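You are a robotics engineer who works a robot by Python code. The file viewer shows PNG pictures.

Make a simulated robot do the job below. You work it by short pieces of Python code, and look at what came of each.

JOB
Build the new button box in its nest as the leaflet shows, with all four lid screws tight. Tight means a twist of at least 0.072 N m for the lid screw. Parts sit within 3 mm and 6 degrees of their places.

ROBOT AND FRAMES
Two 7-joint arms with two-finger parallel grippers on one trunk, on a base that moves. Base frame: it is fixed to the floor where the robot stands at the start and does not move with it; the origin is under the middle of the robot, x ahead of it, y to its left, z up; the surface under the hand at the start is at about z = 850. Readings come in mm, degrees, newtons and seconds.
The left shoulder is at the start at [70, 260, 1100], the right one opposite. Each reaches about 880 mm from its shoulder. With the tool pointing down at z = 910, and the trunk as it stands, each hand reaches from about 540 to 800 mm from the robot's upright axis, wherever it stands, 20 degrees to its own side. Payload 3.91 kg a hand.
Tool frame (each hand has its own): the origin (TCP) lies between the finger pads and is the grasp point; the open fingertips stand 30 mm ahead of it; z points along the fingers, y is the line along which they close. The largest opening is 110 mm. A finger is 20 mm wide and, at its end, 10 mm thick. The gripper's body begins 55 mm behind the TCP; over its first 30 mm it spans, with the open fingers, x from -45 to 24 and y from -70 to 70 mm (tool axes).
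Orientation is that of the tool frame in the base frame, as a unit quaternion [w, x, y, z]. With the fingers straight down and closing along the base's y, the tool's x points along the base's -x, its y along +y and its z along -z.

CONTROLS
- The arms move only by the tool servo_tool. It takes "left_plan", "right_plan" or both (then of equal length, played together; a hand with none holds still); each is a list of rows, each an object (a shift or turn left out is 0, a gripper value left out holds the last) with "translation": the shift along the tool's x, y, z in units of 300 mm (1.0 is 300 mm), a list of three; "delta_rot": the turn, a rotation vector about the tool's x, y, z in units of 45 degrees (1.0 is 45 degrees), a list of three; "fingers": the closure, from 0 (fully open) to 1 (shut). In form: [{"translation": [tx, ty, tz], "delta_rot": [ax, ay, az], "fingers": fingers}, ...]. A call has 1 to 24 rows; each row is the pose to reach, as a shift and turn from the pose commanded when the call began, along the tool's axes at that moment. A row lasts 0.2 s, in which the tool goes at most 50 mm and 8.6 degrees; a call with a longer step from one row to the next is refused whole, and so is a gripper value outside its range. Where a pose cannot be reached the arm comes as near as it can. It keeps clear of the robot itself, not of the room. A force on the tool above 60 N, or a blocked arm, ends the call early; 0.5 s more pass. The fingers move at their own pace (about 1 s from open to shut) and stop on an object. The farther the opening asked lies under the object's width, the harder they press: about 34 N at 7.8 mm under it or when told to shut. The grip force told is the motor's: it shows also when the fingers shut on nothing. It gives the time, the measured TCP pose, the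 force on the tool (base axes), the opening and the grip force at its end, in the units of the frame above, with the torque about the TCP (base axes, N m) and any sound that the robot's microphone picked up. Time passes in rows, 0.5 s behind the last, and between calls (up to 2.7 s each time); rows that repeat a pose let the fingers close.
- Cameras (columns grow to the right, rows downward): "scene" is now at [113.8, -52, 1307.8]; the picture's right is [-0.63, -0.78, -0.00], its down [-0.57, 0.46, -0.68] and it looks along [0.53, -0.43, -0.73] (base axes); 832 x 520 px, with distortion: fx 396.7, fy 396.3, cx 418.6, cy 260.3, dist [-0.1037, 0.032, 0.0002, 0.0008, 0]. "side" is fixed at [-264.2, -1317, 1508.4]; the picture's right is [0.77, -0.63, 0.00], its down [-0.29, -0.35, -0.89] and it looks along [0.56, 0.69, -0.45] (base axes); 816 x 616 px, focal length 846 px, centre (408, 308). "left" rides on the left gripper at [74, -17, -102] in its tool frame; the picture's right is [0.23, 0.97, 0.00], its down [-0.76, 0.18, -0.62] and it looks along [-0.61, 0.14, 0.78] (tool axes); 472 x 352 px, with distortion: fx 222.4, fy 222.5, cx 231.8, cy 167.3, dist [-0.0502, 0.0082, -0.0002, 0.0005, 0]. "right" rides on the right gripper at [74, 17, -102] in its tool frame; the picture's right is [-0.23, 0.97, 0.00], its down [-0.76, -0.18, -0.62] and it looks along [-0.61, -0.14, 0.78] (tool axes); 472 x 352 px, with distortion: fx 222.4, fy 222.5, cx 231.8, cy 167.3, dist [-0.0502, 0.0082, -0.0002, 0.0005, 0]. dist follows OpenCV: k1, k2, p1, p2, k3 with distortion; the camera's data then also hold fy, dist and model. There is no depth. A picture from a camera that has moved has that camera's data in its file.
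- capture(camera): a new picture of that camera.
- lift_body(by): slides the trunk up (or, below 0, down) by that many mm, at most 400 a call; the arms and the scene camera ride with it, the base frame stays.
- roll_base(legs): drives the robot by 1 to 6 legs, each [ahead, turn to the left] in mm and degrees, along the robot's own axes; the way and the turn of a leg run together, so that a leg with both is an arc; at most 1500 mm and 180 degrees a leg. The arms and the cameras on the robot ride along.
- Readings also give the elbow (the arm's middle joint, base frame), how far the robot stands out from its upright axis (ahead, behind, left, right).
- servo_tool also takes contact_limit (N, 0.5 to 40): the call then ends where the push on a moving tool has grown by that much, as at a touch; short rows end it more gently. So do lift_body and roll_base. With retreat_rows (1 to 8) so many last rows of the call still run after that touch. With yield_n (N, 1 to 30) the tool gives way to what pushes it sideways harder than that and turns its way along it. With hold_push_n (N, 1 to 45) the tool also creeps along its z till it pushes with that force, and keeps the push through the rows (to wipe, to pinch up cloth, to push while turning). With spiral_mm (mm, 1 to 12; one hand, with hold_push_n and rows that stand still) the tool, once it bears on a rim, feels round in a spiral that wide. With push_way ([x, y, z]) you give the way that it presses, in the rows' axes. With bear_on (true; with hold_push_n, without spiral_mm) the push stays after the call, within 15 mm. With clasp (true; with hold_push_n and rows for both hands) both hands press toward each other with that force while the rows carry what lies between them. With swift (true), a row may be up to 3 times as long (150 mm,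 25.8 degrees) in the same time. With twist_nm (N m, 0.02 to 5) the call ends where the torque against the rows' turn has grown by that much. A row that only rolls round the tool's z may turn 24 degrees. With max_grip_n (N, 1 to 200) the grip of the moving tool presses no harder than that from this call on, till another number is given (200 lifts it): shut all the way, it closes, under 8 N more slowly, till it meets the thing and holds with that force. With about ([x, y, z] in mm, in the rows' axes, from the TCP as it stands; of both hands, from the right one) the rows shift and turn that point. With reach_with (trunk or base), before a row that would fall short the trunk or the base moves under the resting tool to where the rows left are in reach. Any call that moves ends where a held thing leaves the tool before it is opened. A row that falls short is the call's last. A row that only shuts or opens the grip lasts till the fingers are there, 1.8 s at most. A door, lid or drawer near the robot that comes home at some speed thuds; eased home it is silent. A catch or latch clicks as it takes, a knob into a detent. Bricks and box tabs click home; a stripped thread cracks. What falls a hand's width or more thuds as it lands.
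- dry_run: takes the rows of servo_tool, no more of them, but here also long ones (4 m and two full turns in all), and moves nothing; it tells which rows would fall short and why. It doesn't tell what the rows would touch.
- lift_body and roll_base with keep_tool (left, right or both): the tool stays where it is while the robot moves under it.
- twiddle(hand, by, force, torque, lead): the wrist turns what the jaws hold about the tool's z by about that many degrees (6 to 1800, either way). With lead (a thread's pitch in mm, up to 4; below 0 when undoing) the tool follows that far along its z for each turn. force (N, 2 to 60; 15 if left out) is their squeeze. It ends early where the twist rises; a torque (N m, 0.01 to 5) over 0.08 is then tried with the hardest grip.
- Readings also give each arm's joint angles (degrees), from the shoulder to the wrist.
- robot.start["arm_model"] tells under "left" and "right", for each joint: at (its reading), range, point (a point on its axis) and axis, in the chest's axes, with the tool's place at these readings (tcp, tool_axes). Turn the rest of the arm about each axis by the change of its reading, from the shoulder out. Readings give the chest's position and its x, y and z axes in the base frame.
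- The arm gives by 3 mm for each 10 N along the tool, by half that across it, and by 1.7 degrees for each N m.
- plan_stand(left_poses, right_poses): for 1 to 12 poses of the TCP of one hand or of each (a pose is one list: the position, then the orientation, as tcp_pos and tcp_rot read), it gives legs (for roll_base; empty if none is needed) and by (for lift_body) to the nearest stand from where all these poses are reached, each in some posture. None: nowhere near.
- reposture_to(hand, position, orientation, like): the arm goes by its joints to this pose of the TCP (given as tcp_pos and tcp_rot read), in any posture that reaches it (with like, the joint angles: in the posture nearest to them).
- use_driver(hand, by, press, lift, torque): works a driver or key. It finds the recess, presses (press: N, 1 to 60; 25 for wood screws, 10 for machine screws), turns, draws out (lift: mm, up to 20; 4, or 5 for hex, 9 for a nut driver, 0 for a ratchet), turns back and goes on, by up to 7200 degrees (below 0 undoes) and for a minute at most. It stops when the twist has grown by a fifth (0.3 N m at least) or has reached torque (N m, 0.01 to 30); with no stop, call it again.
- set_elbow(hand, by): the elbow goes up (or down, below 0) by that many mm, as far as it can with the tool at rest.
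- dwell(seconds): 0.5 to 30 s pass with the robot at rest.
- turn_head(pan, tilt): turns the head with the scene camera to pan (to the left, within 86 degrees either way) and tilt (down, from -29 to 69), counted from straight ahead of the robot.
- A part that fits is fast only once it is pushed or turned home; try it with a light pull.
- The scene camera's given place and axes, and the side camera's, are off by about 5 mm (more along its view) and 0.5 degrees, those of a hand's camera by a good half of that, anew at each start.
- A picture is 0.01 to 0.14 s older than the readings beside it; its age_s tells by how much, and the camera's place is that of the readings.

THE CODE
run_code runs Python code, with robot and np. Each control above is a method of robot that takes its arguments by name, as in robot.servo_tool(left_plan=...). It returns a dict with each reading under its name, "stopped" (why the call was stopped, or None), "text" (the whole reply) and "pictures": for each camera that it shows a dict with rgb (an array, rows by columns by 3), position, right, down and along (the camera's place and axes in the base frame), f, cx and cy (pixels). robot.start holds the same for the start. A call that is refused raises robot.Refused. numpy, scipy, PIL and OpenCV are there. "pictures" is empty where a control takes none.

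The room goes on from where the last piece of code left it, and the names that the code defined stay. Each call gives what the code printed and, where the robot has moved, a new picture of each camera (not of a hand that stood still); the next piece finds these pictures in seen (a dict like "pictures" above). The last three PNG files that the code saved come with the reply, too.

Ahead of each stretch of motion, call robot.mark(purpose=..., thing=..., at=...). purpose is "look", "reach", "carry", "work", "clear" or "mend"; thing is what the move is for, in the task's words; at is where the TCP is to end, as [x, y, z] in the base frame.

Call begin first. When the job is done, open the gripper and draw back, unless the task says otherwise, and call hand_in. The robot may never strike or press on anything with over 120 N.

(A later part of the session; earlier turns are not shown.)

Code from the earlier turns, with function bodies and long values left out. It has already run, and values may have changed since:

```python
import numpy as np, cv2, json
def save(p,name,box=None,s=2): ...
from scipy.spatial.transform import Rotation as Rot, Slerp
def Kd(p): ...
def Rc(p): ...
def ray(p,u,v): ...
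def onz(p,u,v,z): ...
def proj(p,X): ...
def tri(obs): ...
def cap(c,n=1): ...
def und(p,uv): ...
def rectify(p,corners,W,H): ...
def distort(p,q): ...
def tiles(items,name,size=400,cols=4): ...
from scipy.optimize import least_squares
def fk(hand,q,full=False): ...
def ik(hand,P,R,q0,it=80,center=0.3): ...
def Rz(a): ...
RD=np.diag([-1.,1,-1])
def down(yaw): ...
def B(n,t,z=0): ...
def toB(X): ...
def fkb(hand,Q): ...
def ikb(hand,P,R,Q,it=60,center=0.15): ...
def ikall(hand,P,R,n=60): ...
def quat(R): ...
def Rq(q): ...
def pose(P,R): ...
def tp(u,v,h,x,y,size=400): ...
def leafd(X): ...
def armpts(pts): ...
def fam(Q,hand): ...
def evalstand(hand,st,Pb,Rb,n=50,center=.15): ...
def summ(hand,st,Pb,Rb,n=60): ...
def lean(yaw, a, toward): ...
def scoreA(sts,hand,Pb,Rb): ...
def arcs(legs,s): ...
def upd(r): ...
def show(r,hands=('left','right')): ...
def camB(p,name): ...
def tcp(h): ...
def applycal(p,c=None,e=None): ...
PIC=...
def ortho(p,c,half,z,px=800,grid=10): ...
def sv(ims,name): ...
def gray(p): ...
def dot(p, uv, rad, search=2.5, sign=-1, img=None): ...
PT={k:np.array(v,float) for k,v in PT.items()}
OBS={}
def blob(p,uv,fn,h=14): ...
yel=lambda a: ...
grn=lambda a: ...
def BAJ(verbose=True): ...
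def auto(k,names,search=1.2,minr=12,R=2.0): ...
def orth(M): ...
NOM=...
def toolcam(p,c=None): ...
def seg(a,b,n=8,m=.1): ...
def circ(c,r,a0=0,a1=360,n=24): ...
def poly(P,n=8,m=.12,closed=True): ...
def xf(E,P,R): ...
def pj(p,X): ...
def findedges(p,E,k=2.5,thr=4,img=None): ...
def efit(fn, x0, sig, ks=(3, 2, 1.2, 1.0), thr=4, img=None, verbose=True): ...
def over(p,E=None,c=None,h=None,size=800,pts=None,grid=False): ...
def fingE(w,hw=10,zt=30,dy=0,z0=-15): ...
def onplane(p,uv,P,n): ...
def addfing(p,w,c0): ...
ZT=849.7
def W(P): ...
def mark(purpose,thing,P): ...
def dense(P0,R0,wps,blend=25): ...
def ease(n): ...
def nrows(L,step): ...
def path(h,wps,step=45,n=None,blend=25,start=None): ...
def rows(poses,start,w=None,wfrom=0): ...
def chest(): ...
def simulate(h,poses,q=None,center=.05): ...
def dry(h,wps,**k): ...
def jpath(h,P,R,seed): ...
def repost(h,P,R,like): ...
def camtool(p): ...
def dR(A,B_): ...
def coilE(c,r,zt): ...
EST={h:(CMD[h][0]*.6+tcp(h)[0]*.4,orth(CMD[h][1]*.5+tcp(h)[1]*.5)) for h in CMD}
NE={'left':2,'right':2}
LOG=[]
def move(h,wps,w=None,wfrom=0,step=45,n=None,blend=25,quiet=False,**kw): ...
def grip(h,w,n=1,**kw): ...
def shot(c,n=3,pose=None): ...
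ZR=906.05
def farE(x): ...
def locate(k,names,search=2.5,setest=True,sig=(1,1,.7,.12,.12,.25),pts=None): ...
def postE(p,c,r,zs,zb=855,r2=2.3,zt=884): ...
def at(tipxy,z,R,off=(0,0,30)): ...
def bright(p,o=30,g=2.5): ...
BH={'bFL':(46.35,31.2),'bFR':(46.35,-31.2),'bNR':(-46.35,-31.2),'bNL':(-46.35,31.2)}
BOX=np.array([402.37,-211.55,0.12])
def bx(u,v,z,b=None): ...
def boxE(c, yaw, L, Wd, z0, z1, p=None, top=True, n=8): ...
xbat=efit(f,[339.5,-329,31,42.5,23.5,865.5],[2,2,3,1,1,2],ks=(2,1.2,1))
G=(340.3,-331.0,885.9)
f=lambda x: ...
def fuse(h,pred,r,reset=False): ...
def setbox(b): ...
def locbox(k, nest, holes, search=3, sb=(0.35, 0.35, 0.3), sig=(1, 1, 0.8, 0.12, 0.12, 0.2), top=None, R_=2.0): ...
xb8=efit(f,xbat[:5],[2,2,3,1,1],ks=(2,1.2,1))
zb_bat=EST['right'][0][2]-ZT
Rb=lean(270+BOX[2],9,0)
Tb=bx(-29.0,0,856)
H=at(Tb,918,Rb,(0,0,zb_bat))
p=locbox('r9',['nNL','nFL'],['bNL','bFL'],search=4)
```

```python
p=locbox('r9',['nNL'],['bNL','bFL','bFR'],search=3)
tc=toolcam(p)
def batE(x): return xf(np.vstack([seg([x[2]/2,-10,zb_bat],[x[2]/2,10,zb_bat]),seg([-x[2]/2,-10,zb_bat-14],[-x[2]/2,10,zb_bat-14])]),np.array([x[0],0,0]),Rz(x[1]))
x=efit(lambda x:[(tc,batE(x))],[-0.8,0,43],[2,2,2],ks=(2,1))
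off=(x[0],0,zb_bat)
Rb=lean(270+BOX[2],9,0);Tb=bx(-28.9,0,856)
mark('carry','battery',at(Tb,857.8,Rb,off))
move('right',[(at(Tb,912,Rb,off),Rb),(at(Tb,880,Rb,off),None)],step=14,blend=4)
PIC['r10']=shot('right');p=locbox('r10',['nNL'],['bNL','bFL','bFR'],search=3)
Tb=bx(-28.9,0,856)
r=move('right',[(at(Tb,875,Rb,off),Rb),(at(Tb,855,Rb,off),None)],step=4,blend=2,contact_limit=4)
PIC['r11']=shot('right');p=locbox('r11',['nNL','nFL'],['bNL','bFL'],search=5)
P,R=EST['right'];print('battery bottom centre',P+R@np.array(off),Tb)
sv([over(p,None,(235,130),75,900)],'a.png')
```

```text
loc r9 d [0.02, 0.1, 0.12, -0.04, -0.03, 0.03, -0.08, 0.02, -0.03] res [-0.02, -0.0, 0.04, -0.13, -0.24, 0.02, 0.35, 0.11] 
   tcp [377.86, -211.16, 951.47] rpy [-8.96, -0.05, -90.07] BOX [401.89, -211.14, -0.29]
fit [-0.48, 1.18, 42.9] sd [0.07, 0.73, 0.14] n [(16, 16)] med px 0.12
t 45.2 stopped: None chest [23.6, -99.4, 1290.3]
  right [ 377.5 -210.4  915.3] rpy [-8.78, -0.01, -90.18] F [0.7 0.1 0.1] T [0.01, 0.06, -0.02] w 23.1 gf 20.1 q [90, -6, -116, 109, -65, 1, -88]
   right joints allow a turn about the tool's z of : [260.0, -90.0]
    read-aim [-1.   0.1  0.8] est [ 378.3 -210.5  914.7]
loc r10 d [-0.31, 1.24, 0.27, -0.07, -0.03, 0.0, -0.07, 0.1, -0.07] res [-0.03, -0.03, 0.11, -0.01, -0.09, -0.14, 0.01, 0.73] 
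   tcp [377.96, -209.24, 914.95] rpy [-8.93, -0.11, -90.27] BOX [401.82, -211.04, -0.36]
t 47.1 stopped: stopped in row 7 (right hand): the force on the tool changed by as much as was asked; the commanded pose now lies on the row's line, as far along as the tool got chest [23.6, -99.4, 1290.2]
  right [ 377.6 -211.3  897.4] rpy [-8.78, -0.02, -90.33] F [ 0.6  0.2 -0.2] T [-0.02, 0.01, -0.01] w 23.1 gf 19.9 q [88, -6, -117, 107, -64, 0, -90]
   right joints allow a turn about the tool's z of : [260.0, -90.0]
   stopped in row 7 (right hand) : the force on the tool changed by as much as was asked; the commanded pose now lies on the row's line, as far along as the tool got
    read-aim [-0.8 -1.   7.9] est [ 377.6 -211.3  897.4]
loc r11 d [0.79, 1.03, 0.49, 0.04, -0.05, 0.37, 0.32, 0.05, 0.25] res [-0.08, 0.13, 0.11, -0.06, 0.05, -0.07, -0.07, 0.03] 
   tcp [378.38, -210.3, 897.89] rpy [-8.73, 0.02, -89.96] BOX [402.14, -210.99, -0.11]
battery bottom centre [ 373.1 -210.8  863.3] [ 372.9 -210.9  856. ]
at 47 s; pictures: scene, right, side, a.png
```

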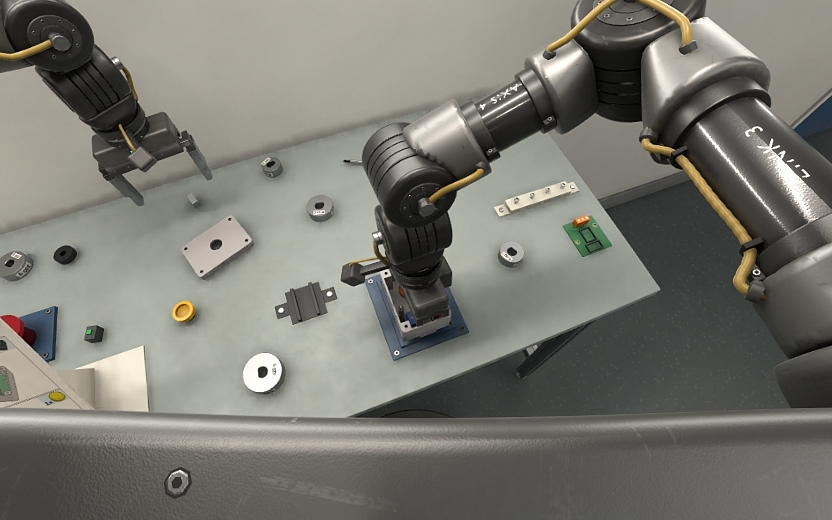

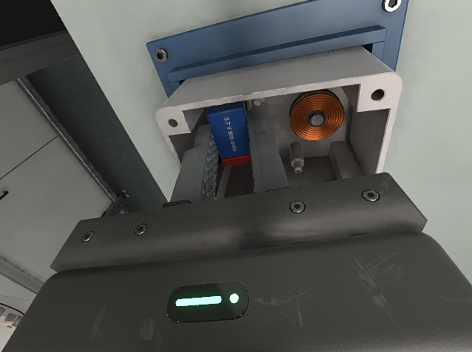

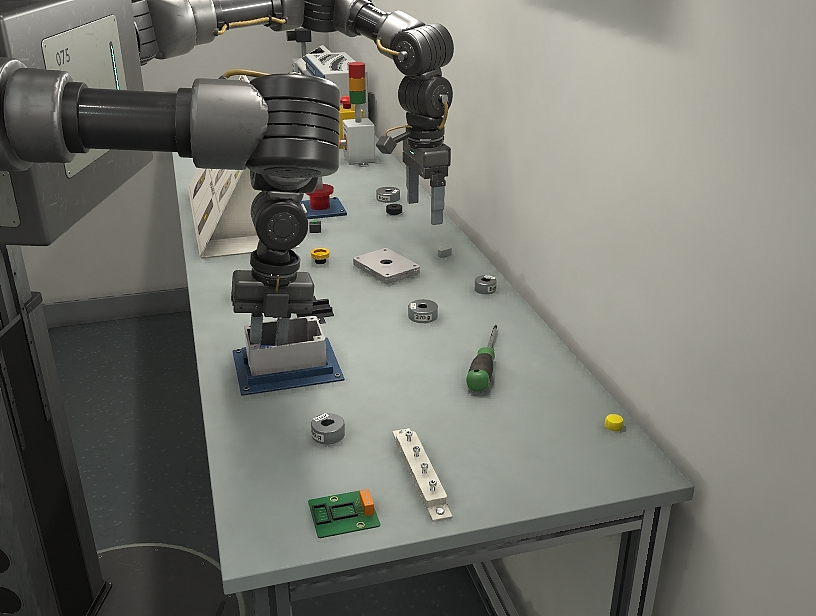

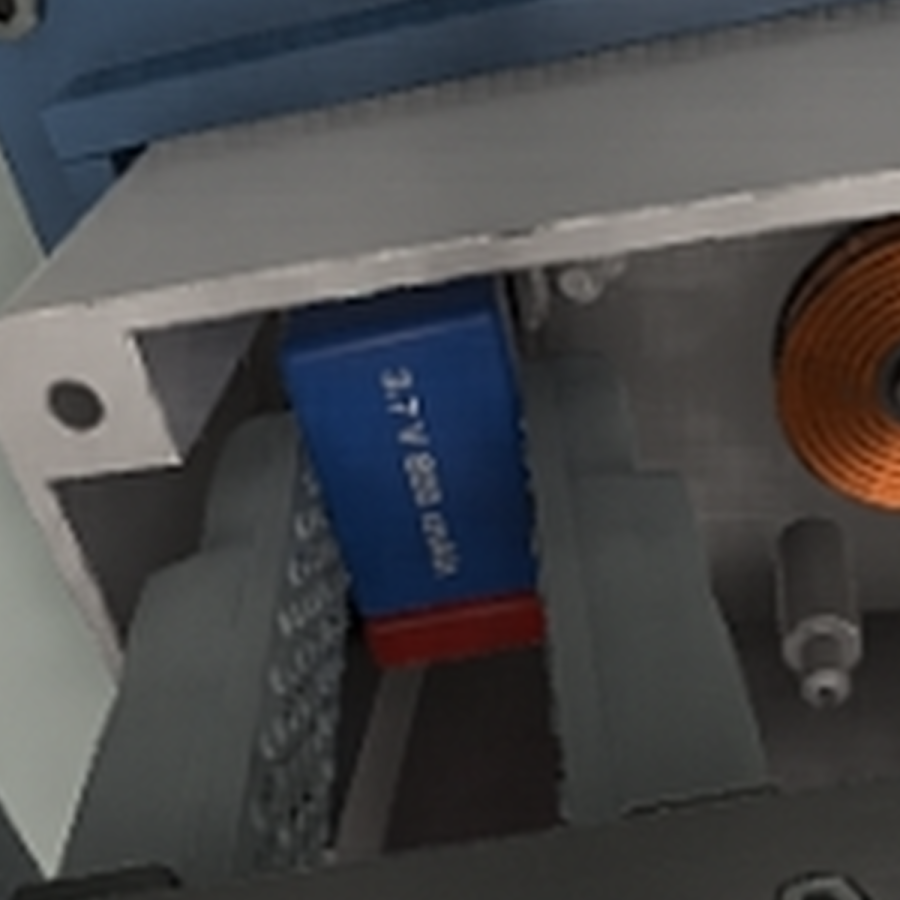

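```python
def ft(h,r): 
    F=toB(r.get(h+'_mean force',r[h+'_contact_force']));T=toB(r[h+'_torque'])*1000
    print('   F',F,'T(Nmm)',T,'contact at (n,t) from TCP ~',np.array([-T[1],T[0]])/F[2])
P,R=EST['right']
r=move('right',[(P+[0,0,-1.4],None)],n=2);ft('right',r)
p7=PIC['r7']
g=lambda k,z,c,h: ortho(bright(PIC[k]),c,h,z,700,2)
sv([g('r7',862,(384,-193),9),g('r7',862,(384,-229),9)],'a.png')
sv([g('r5',862,(384,-193),9),g('r11',862,(384,-193),9)],'b.png')
```

```text
t 47.6 stopped: None chest [23.5, -99.2, 1290.3]
  right [ 377.5 -211.4  897.3] rpy [-8.85, -0.11, -90.17] F [-1.1 -0.2  4.4] T [0.06, 0.09, 0.01] w 23.1 gf 20.4 q [88, -6, -117, 107, -64, 0, -90]
   right joints allow a turn about the tool's z of : [260.0, -90.0]
    read-aim [-0.9 -1.1  0.8] est [ 378.4 -210.3  896.5]
   F [-1.1 -0.2  4.4] T(Nmm) [ 19.3 106.4  10. ] contact at (n,t) from TCP ~ [-24.2   4.4]
at 48 s; pictures: scene, side, a.png, b.png
```

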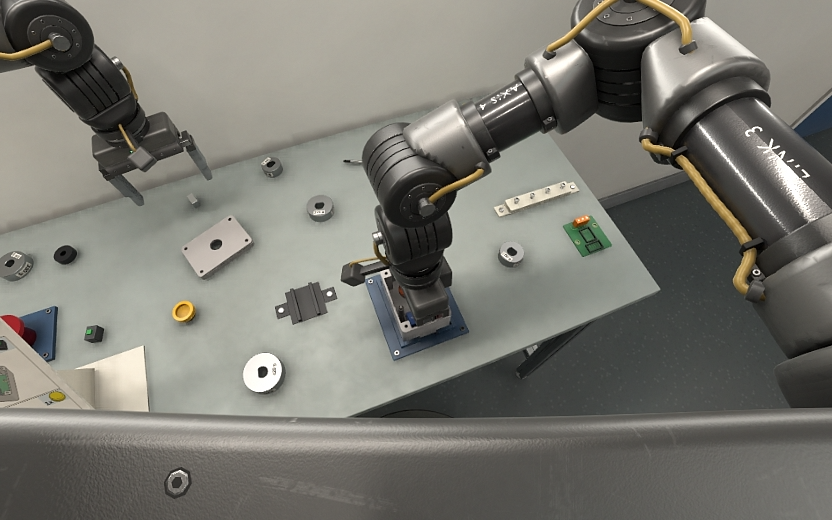

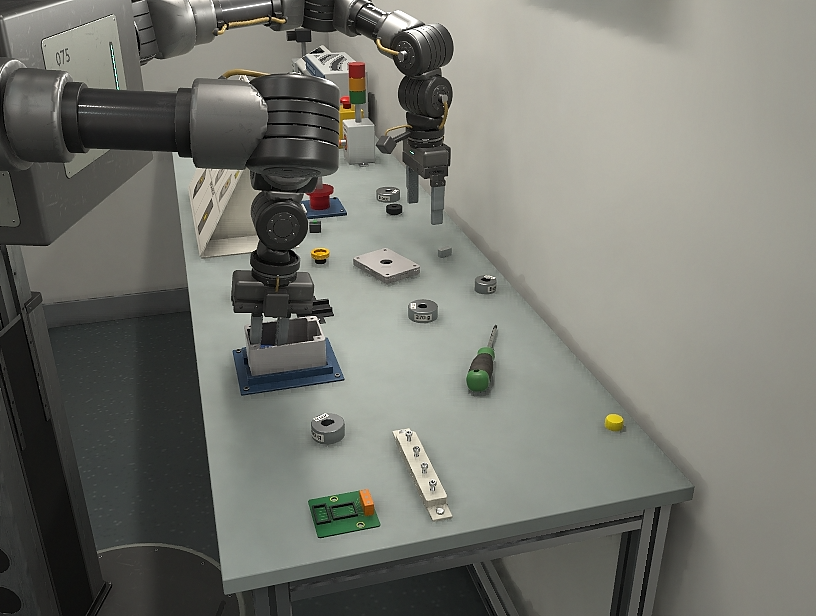

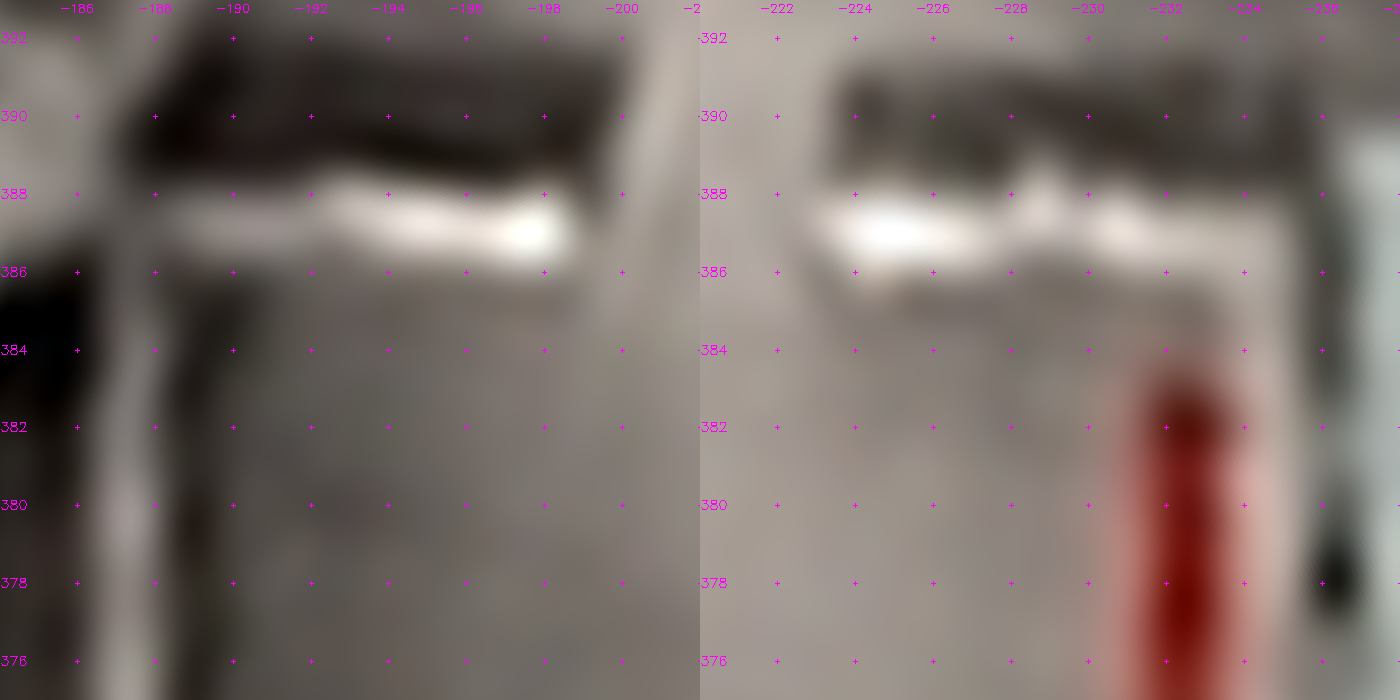

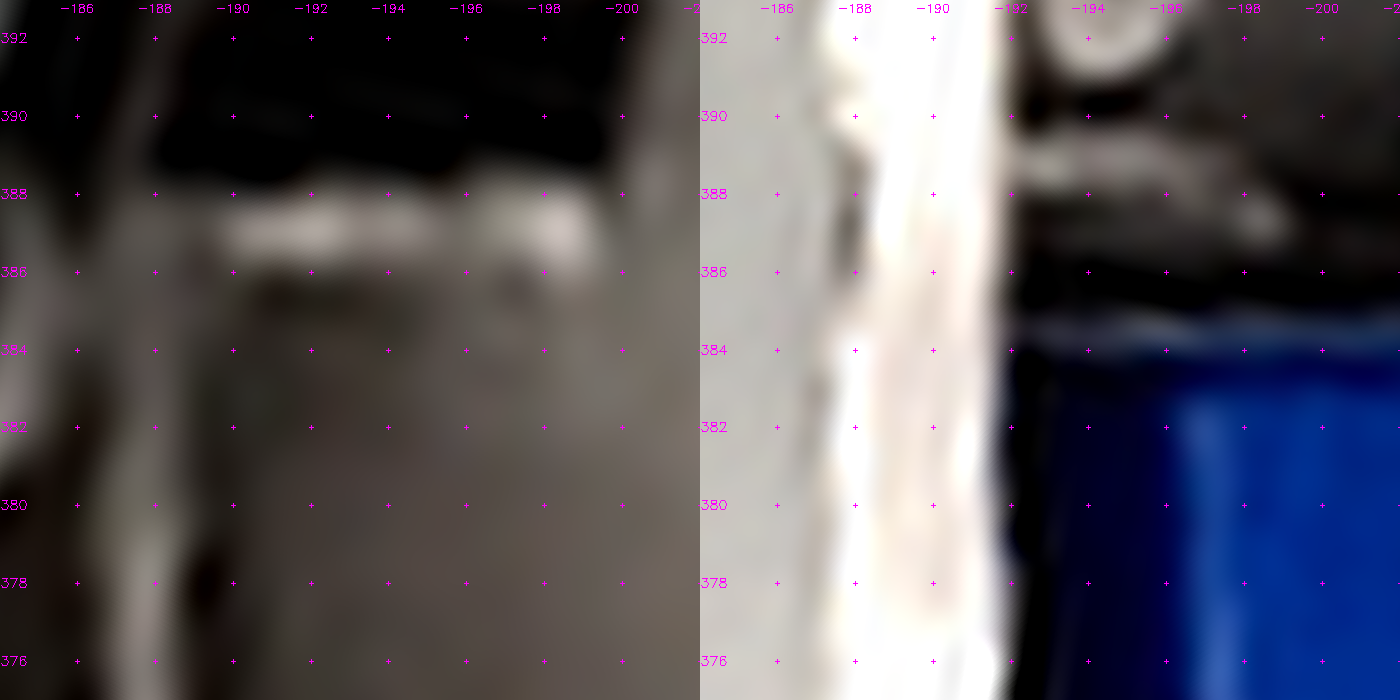

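```python
r=upd(robot.dwell(seconds=1.5));print(r['text']);ft('right',r)
p=PIC['r11'];P,R=p['tcp']
Eb=xf(np.vstack([boxE((off[0],0),0,44,24,0,zb_bat-14),boxE((off[0],0),0,44,24,0,zb_bat)]),P,R)
sv([over(bright(p,10,2.2),Eb,(232,132),42,900,pts=[bx(u,v,862) for u in(-41.4,-15.9) for v in(22.8,12,-12,-22.8)])],'a.png')
sv([ortho(bright(PIC[k],20,2.5),(370,-211),32,862,700,5) for k in('r7','r9')],'b.png')
```

```text
t: 49.1
left_tcp_pos: [700.2, -180.7, 974.5]
left_tcp_rot: [-0.001, 0.161, 0.987, -0.001]
left_contact_force: [0.1, 0.4, -0.7]
left_mean force: [-0.03, -0.06, -0.05]
left_torque: [-0.02, 0.02, 0.0]
left_gripper_width: 109.9
left_finger_force: 0.1
left_joint angles: [97.0, 48.3, -113.6, 88.5, -71.7, 5.2, 156.1]
left_elbow: [636.2, 34.6, 1310.2]
right_tcp_pos: [262.7, -343.9, 897.3]
right_tcp_rot: [-0.064, 0.834, 0.546, -0.043]
right_contact_force: [-1.3, 0.7, 3.5]
right_mean force: [-0.34, -0.53, 3.13]
right_torque: [0.04, 0.08, -0.02]
right_gripper_width: 23.1
right_finger_force: 20.0
right_joint angles: [88.4, -6.0, -117.2, 106.8, -64.4, -0.2, -89.8]
right_elbow: [204.4, -545.9, 1266.9]
trunk travel left (down, up): [-801.0, 139.0]
robot x, y, heading: [20.8, -99.0, -44.6]
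stands out: [594.0, 284.0, 604.0, 323.0]
chest position: [23.3, -99.2, 1290.3]
chest axes: [[0.7128, -0.7014, 0.0], [0.7014, 0.7128, -0.0002], [0.0001, 0.0001, 1.0]]
head pan, tilt: [0.1, 61.9]
   F [-0.1 -0.6  3.1] T(Nmm) [  4.9  89.3 -20. ] contact at (n,t) from TCP ~ [-28.5   1.6]
at 49 s; pictures: scene, side, a.png, b.png
```

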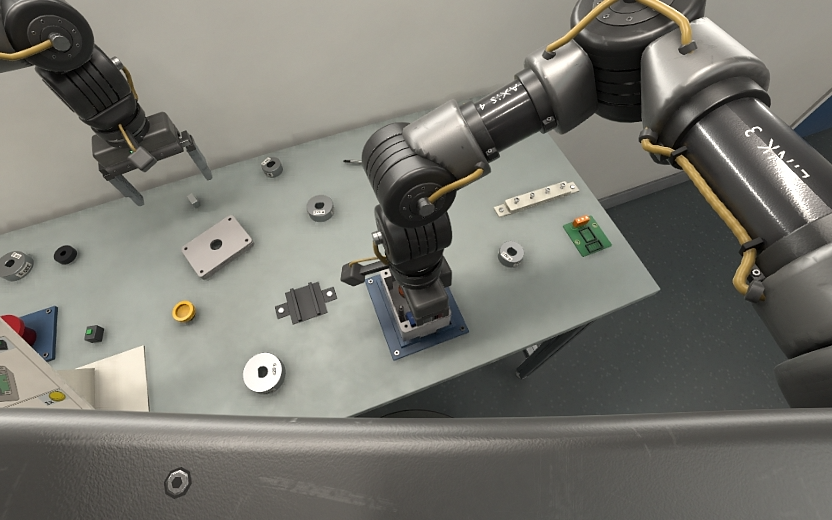

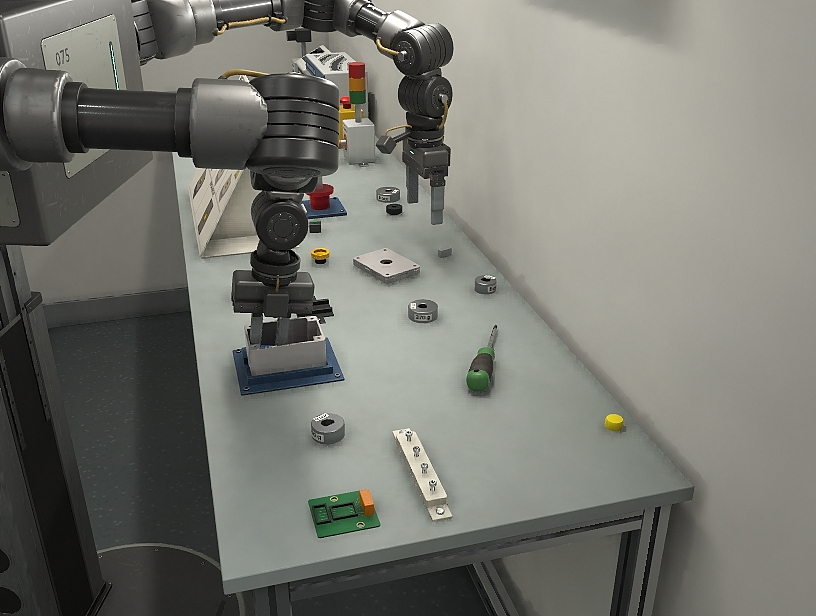

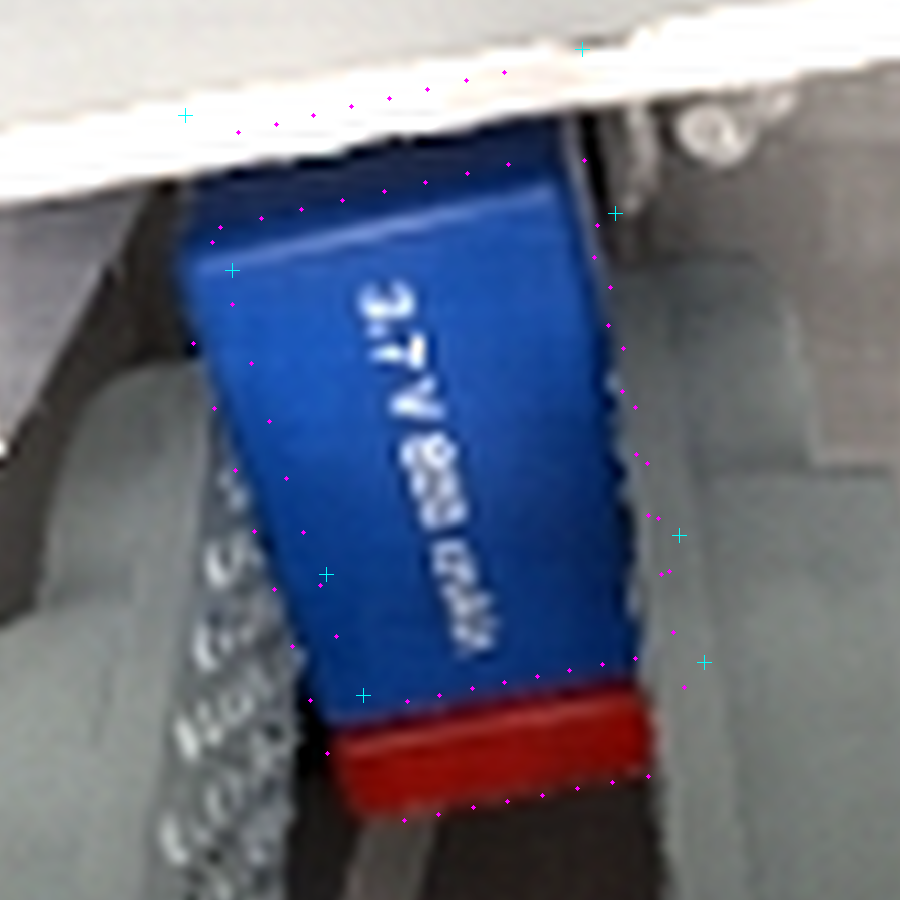

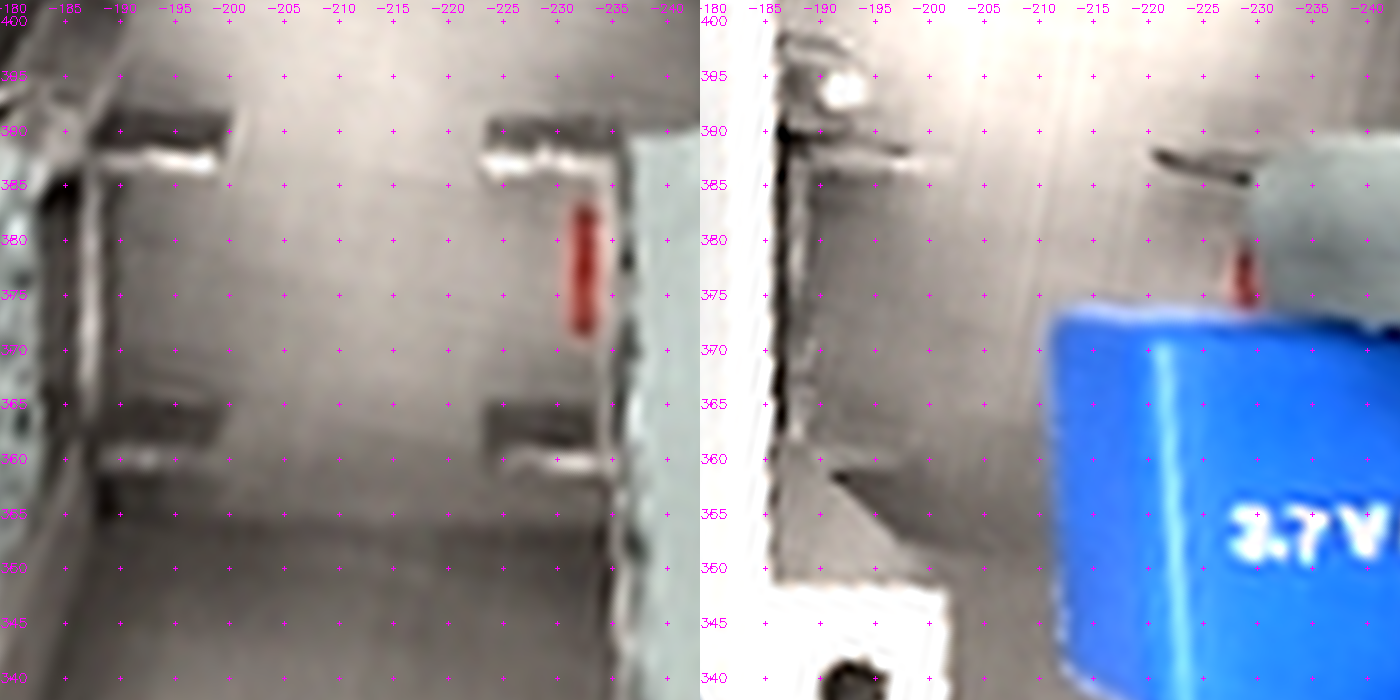

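```python
Rb=lean(270+BOX[2],12.5,0);Tb=bx(-28.9,0,856)
r=move('right',[(at(Tb,864.5,Rb,off),Rb),(at(Tb,856,Rb,off),None)],step=7,blend=1,n=7,contact_limit=6);ft('right',r)
PIC['r12']=shot('right');p=locbox('r12',['nNL','nFL'],['bNL','bFL'],search=6)
P,R=EST['right'];print('battery bottom centre',P+R@np.array(off),Tb)
sv([over(p,None,(235,130),75,900)],'a.png')
```

```text
t 51.1 stopped: stopped in row 7 (right hand): the force on the tool changed by as much as was asked; the commanded pose now lies on the row's line, as far along as the tool got chest [23.6, -99.3, 1290.2]
  right [ 380.9 -210.7  896.2] rpy [-12.58, -0.15, -90.32] F [-1.1 -0.   0.4] T [-0.03, 0.02, 0.04] w 23.1 gf 19.5 q [88, -6, -117, 103, -65, 5, -92]
   right joints allow a turn about the tool's z of : [270.0, -90.0]
   stopped in row 7 (right hand) : the force on the tool changed by as much as was asked; the commanded pose now lies on the row's line, as far along as the tool got
    read-aim [ 0.1 -0.2  6.1] est [ 380.9 -210.7  896.2]
   F [-1.1 -0.   0.4] T(Nmm) [-35.5   6.4  40. ] contact at (n,t) from TCP ~ [-16.1 -88.7]
loc r12 d [0.47, 0.69, 0.1, 0.08, -0.04, 0.24, 0.3, 0.13, 0.1] res [-0.65, 0.17, 0.23, -0.04, 0.25, -0.1, -0.15, 0.01] 
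   tcp [381.36, -209.97, 896.3] rpy [-12.55, -0.08, -90.08] BOX [402.45, -210.85, -0.02]
battery bottom centre [ 373.8 -210.5  862.2] [ 373.2 -210.9  856. ]
at 51 s; pictures: scene, right, side, a.png
```

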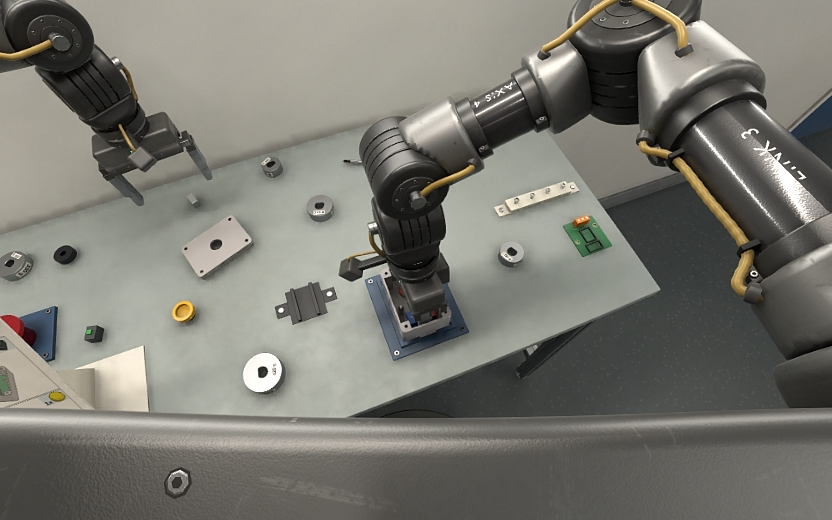

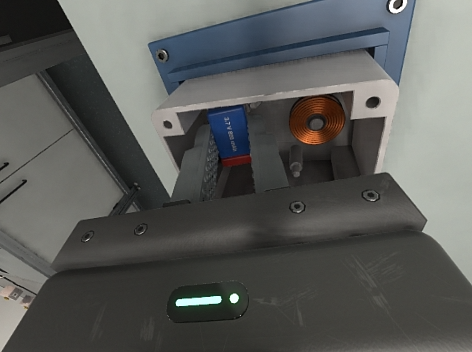

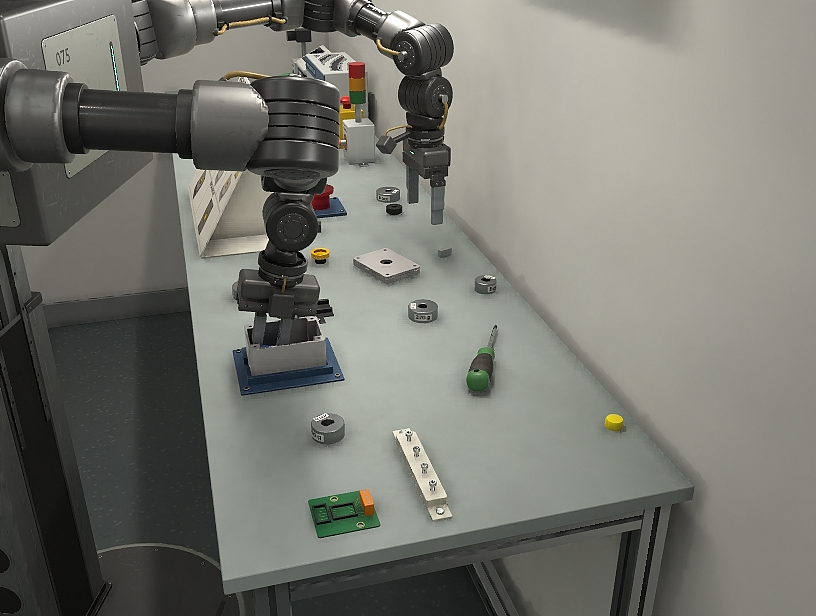

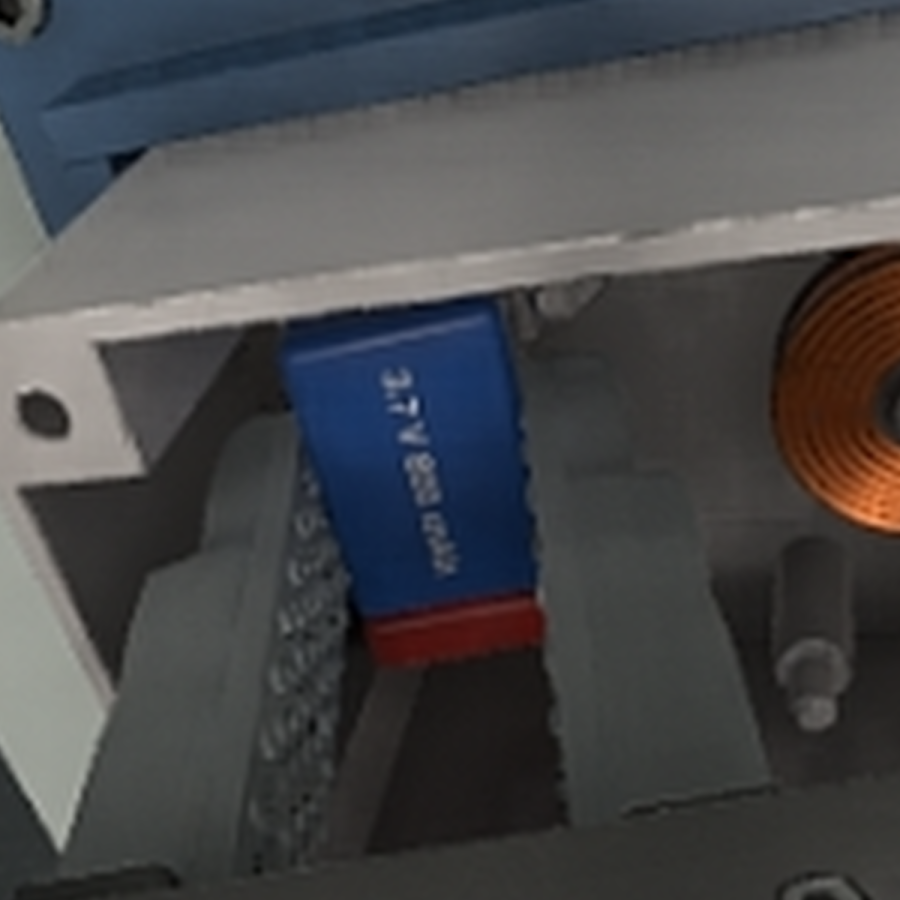

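```python
P,R=EST['right']
r=upd(robot.servo_tool(right_plan=rows([(P+[0,0,-1.2],R)]+[(P+[0,0,-2.4],R)]*4,(P,R))));EST['right']=(P+[0,0,-2.4],R);show(r,('right',));ft('right',r)
sv([over(shot('side'),None,(272,325),30,800),over(shot('scene'),None,(420,300),40,800)],'a.png')
```

```text
t 52.1 stopped: None chest [23.3, -98.9, 1290.3]
  right [ 380.9 -211.1  896.1] rpy [-12.74, -0.19, -90.32] F [0.5 0.  6.4] T [-0.01, 0.14, 0.0] w 23.1 gf 19.9 q [88, -6, -117, 103, -65, 5, -92]
   left_mean force : [-0.31, 0.32, 0.2]
   right_mean force : [0.48, 0.54, 5.75]
   right joints allow a turn about the tool's z of : [270.0, -90.0]
   F [0.2 0.7 5.8] T(Nmm) [-64.8 124.5   0. ] contact at (n,t) from TCP ~ [-21.7 -11.3]
at 52 s; pictures: scene, side, a.png
```

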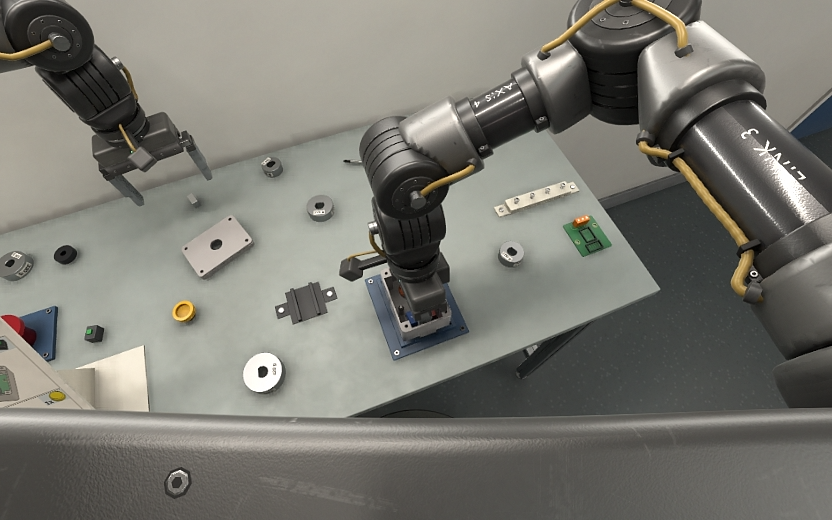

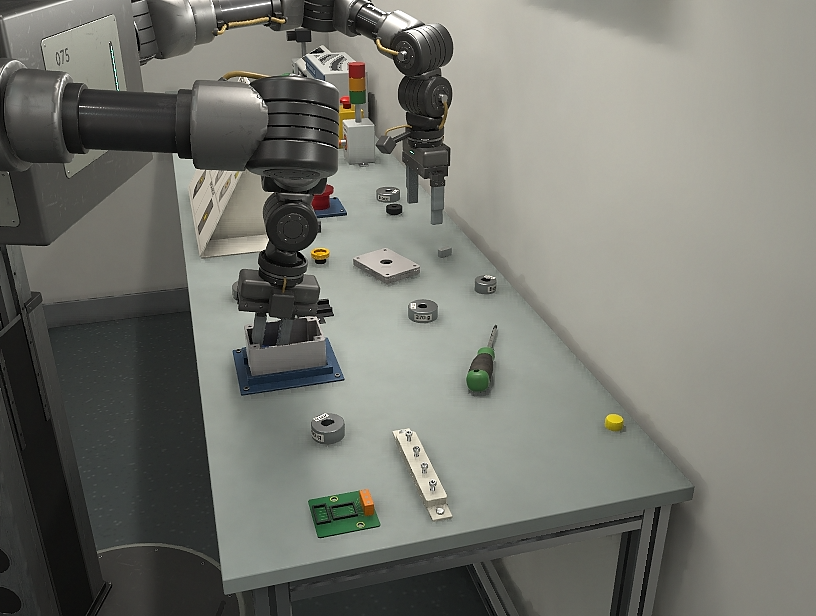

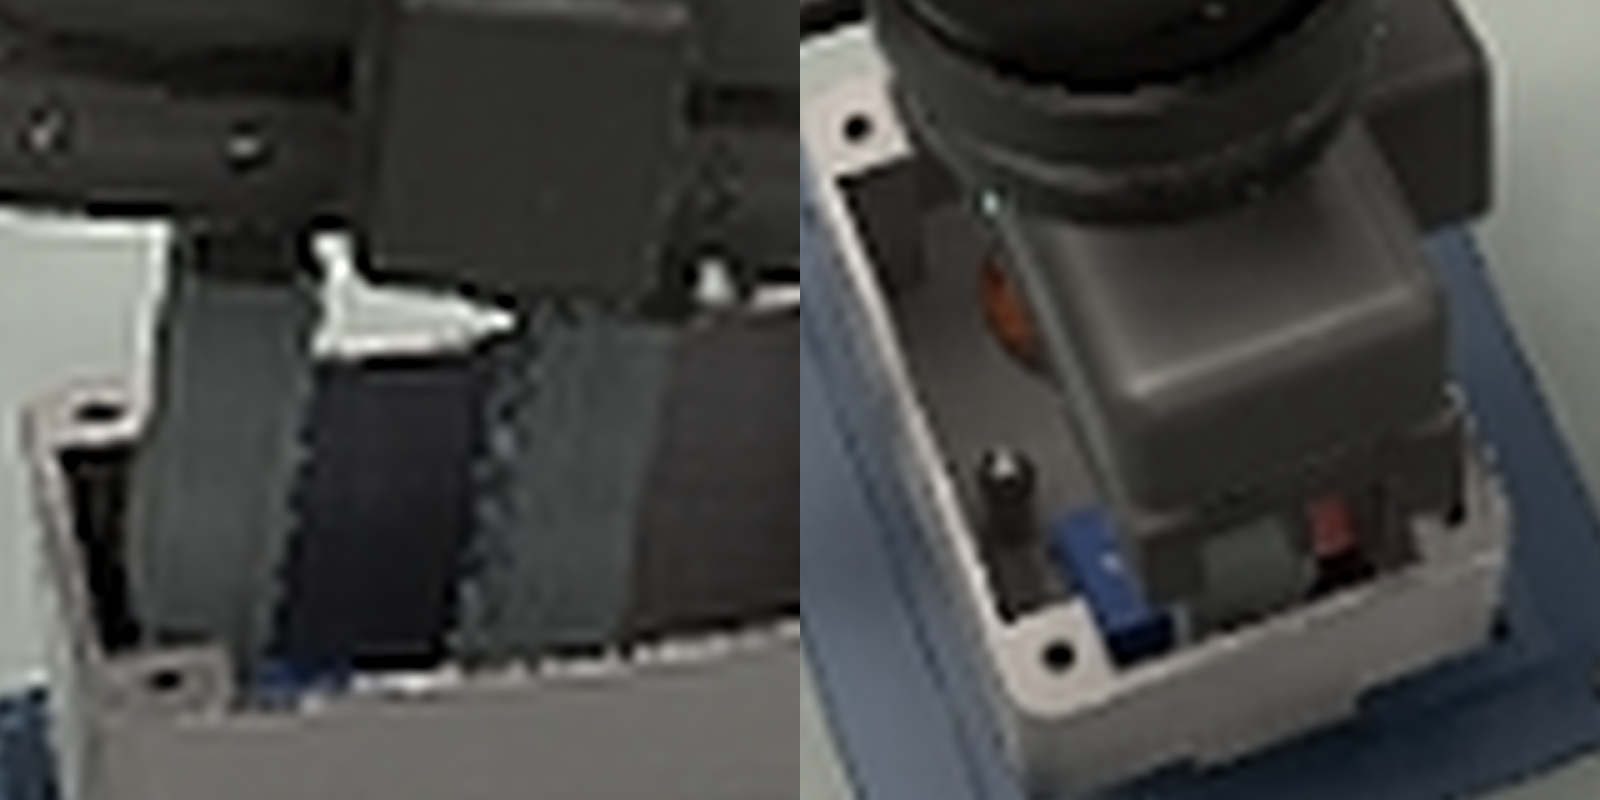

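```python
P,R=EST['right']
mark('clear','battery',P-R[:,2]*50)
r=move('right',[(P+[0,0,2.0],None)],w=27,n=4);ft('right',r)
PIC['r13']=shot('right')
P,R=EST['right']
r=move('right',[(P-R[:,2]*26,None)],step=9)
PIC['r14']=shot('right');p=locbox('r14',['nNL'],['bNL','bFL','bFR'],search=4)
Eb=boxE(bx(-28.6,0,0),90+BOX[2],44,24,855.7,869.7)
sv([over(PIC['r13'],Eb,(235,130),60,800),over(p,Eb,(235,115),60,800)],'a.png')
```

```text
t 53.5 stopped: None chest [23.5, -99.2, 1290.3]
  right [ 380.8 -211.5  896. ] rpy [-12.58, -0.15, -90.32] F [-0.2 -0.4 -0.4] T [-0.05, -0.02, -0.03] w 27.2 gf 0.1 q [88, -6, -117, 103, -65, 4, -92]
   right joints allow a turn about the tool's z of : [270.0, -90.0]
    read-aim [-0.5 -1.6  0.1] est [ 381.3 -210.3  895.9]
   F [-0.2 -0.4 -0.4] T(Nmm) [-37.9 -38.2 -30. ] contact at (n,t) from TCP ~ [-95.5  94.9]
t 54.5 stopped: None chest [23.5, -99.2, 1290.3]
  right [ 387.2 -211.3  921.1] rpy [-12.58, -0.17, -90.48] F [ 0.1  0.5 -0.2] T [0.02, 0.02, 0.02] w 27.2 gf 0.1 q [91, -6, -115, 105, -66, 7, -91]
   right joints allow a turn about the tool's z of : [260.0, -90.0]
    read-aim [ 0.3 -1.1 -0.2] est [ 387.  -210.5  921.3]
loc r14 d [-0.4, 0.59, -0.23, -0.06, -0.04, 0.02, -0.52, 0.21, 0.01] res [-0.11, -0.02, 0.24, -0.19, -0.51, -0.02, 0.27, 0.35] 
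   tcp [386.55, -209.87, 921.04] rpy [-12.52, -0.17, -90.19] BOX [401.93, -210.65, -0.01]
at 55 s; pictures: scene, right, side, a.png
```

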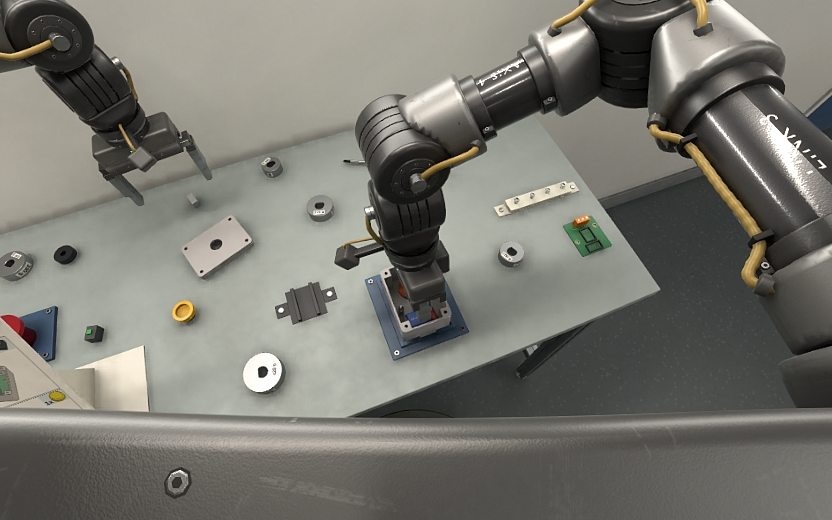

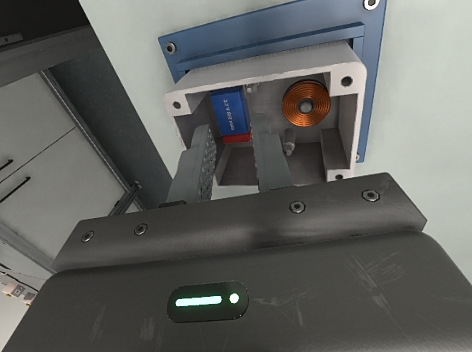

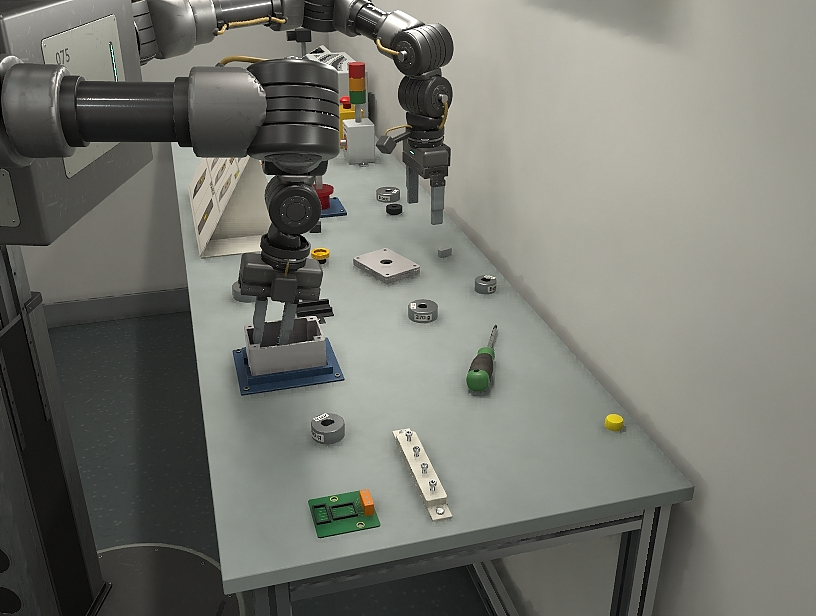

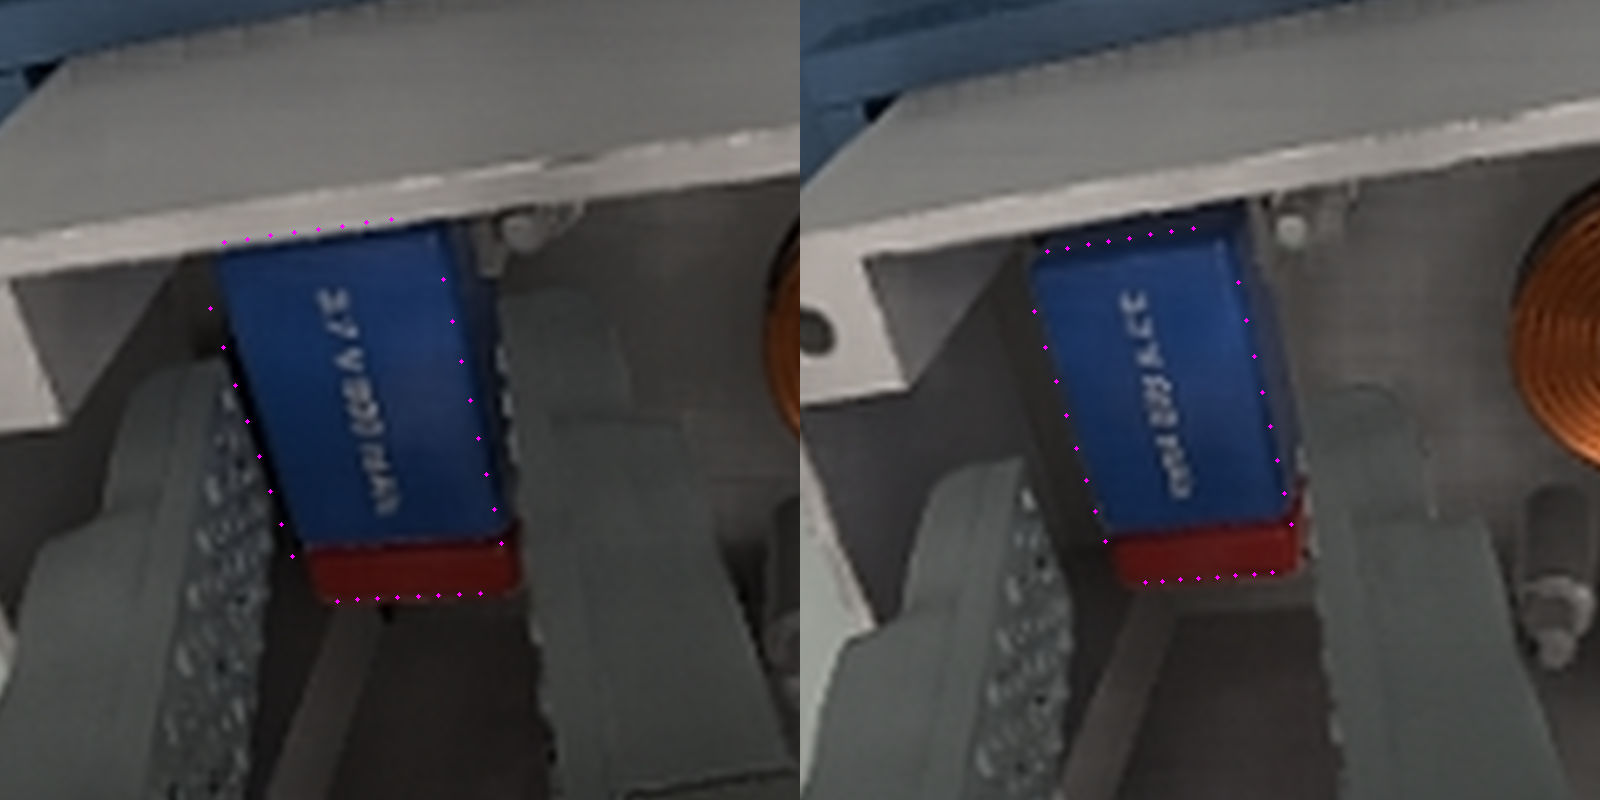

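```python
P,R=EST['right']
H=(440,-556,935)
mark('reach','circuit board',H)
move('right',[(P-R[:,2]*42,None),((425,-480,965),down(270)),(H,None)],step=42,blend=25)
PIC['r15']=p=shot('right',5);PIC['S4']=shot('scene',5);PIC['D3']=shot('side',5)
sv([over(p,None,(205,100),60,800),over(PIC['S4'],Eb,(416,300),45,800,pts=[PT[k] for k in BH])],'a.png')
sv([ortho(p,(416,-560),45,851.4),ortho(PIC['D'],(416,-560),45,851.4)],'b.png')
```

```text
t 57.2 stopped: None chest [23.5, -99.2, 1290.4]
  right [ 438.8 -558.1  934.3] rpy [-0.07, 0.32, -90.43] F [-0.8  0.1  0.1] T [0.01, -0.01, 0.02] w 27.2 gf 0.0 q [98, 36, -125, 98, -59, 3, -141]
   right joints allow a turn about the tool's z of : [320.0, -30.0]
    read-aim [-1.2 -2.1 -0.7] est [ 439.8 -556.4  934.9]
at 57 s; pictures: scene, right, side, a.png, b.png
```

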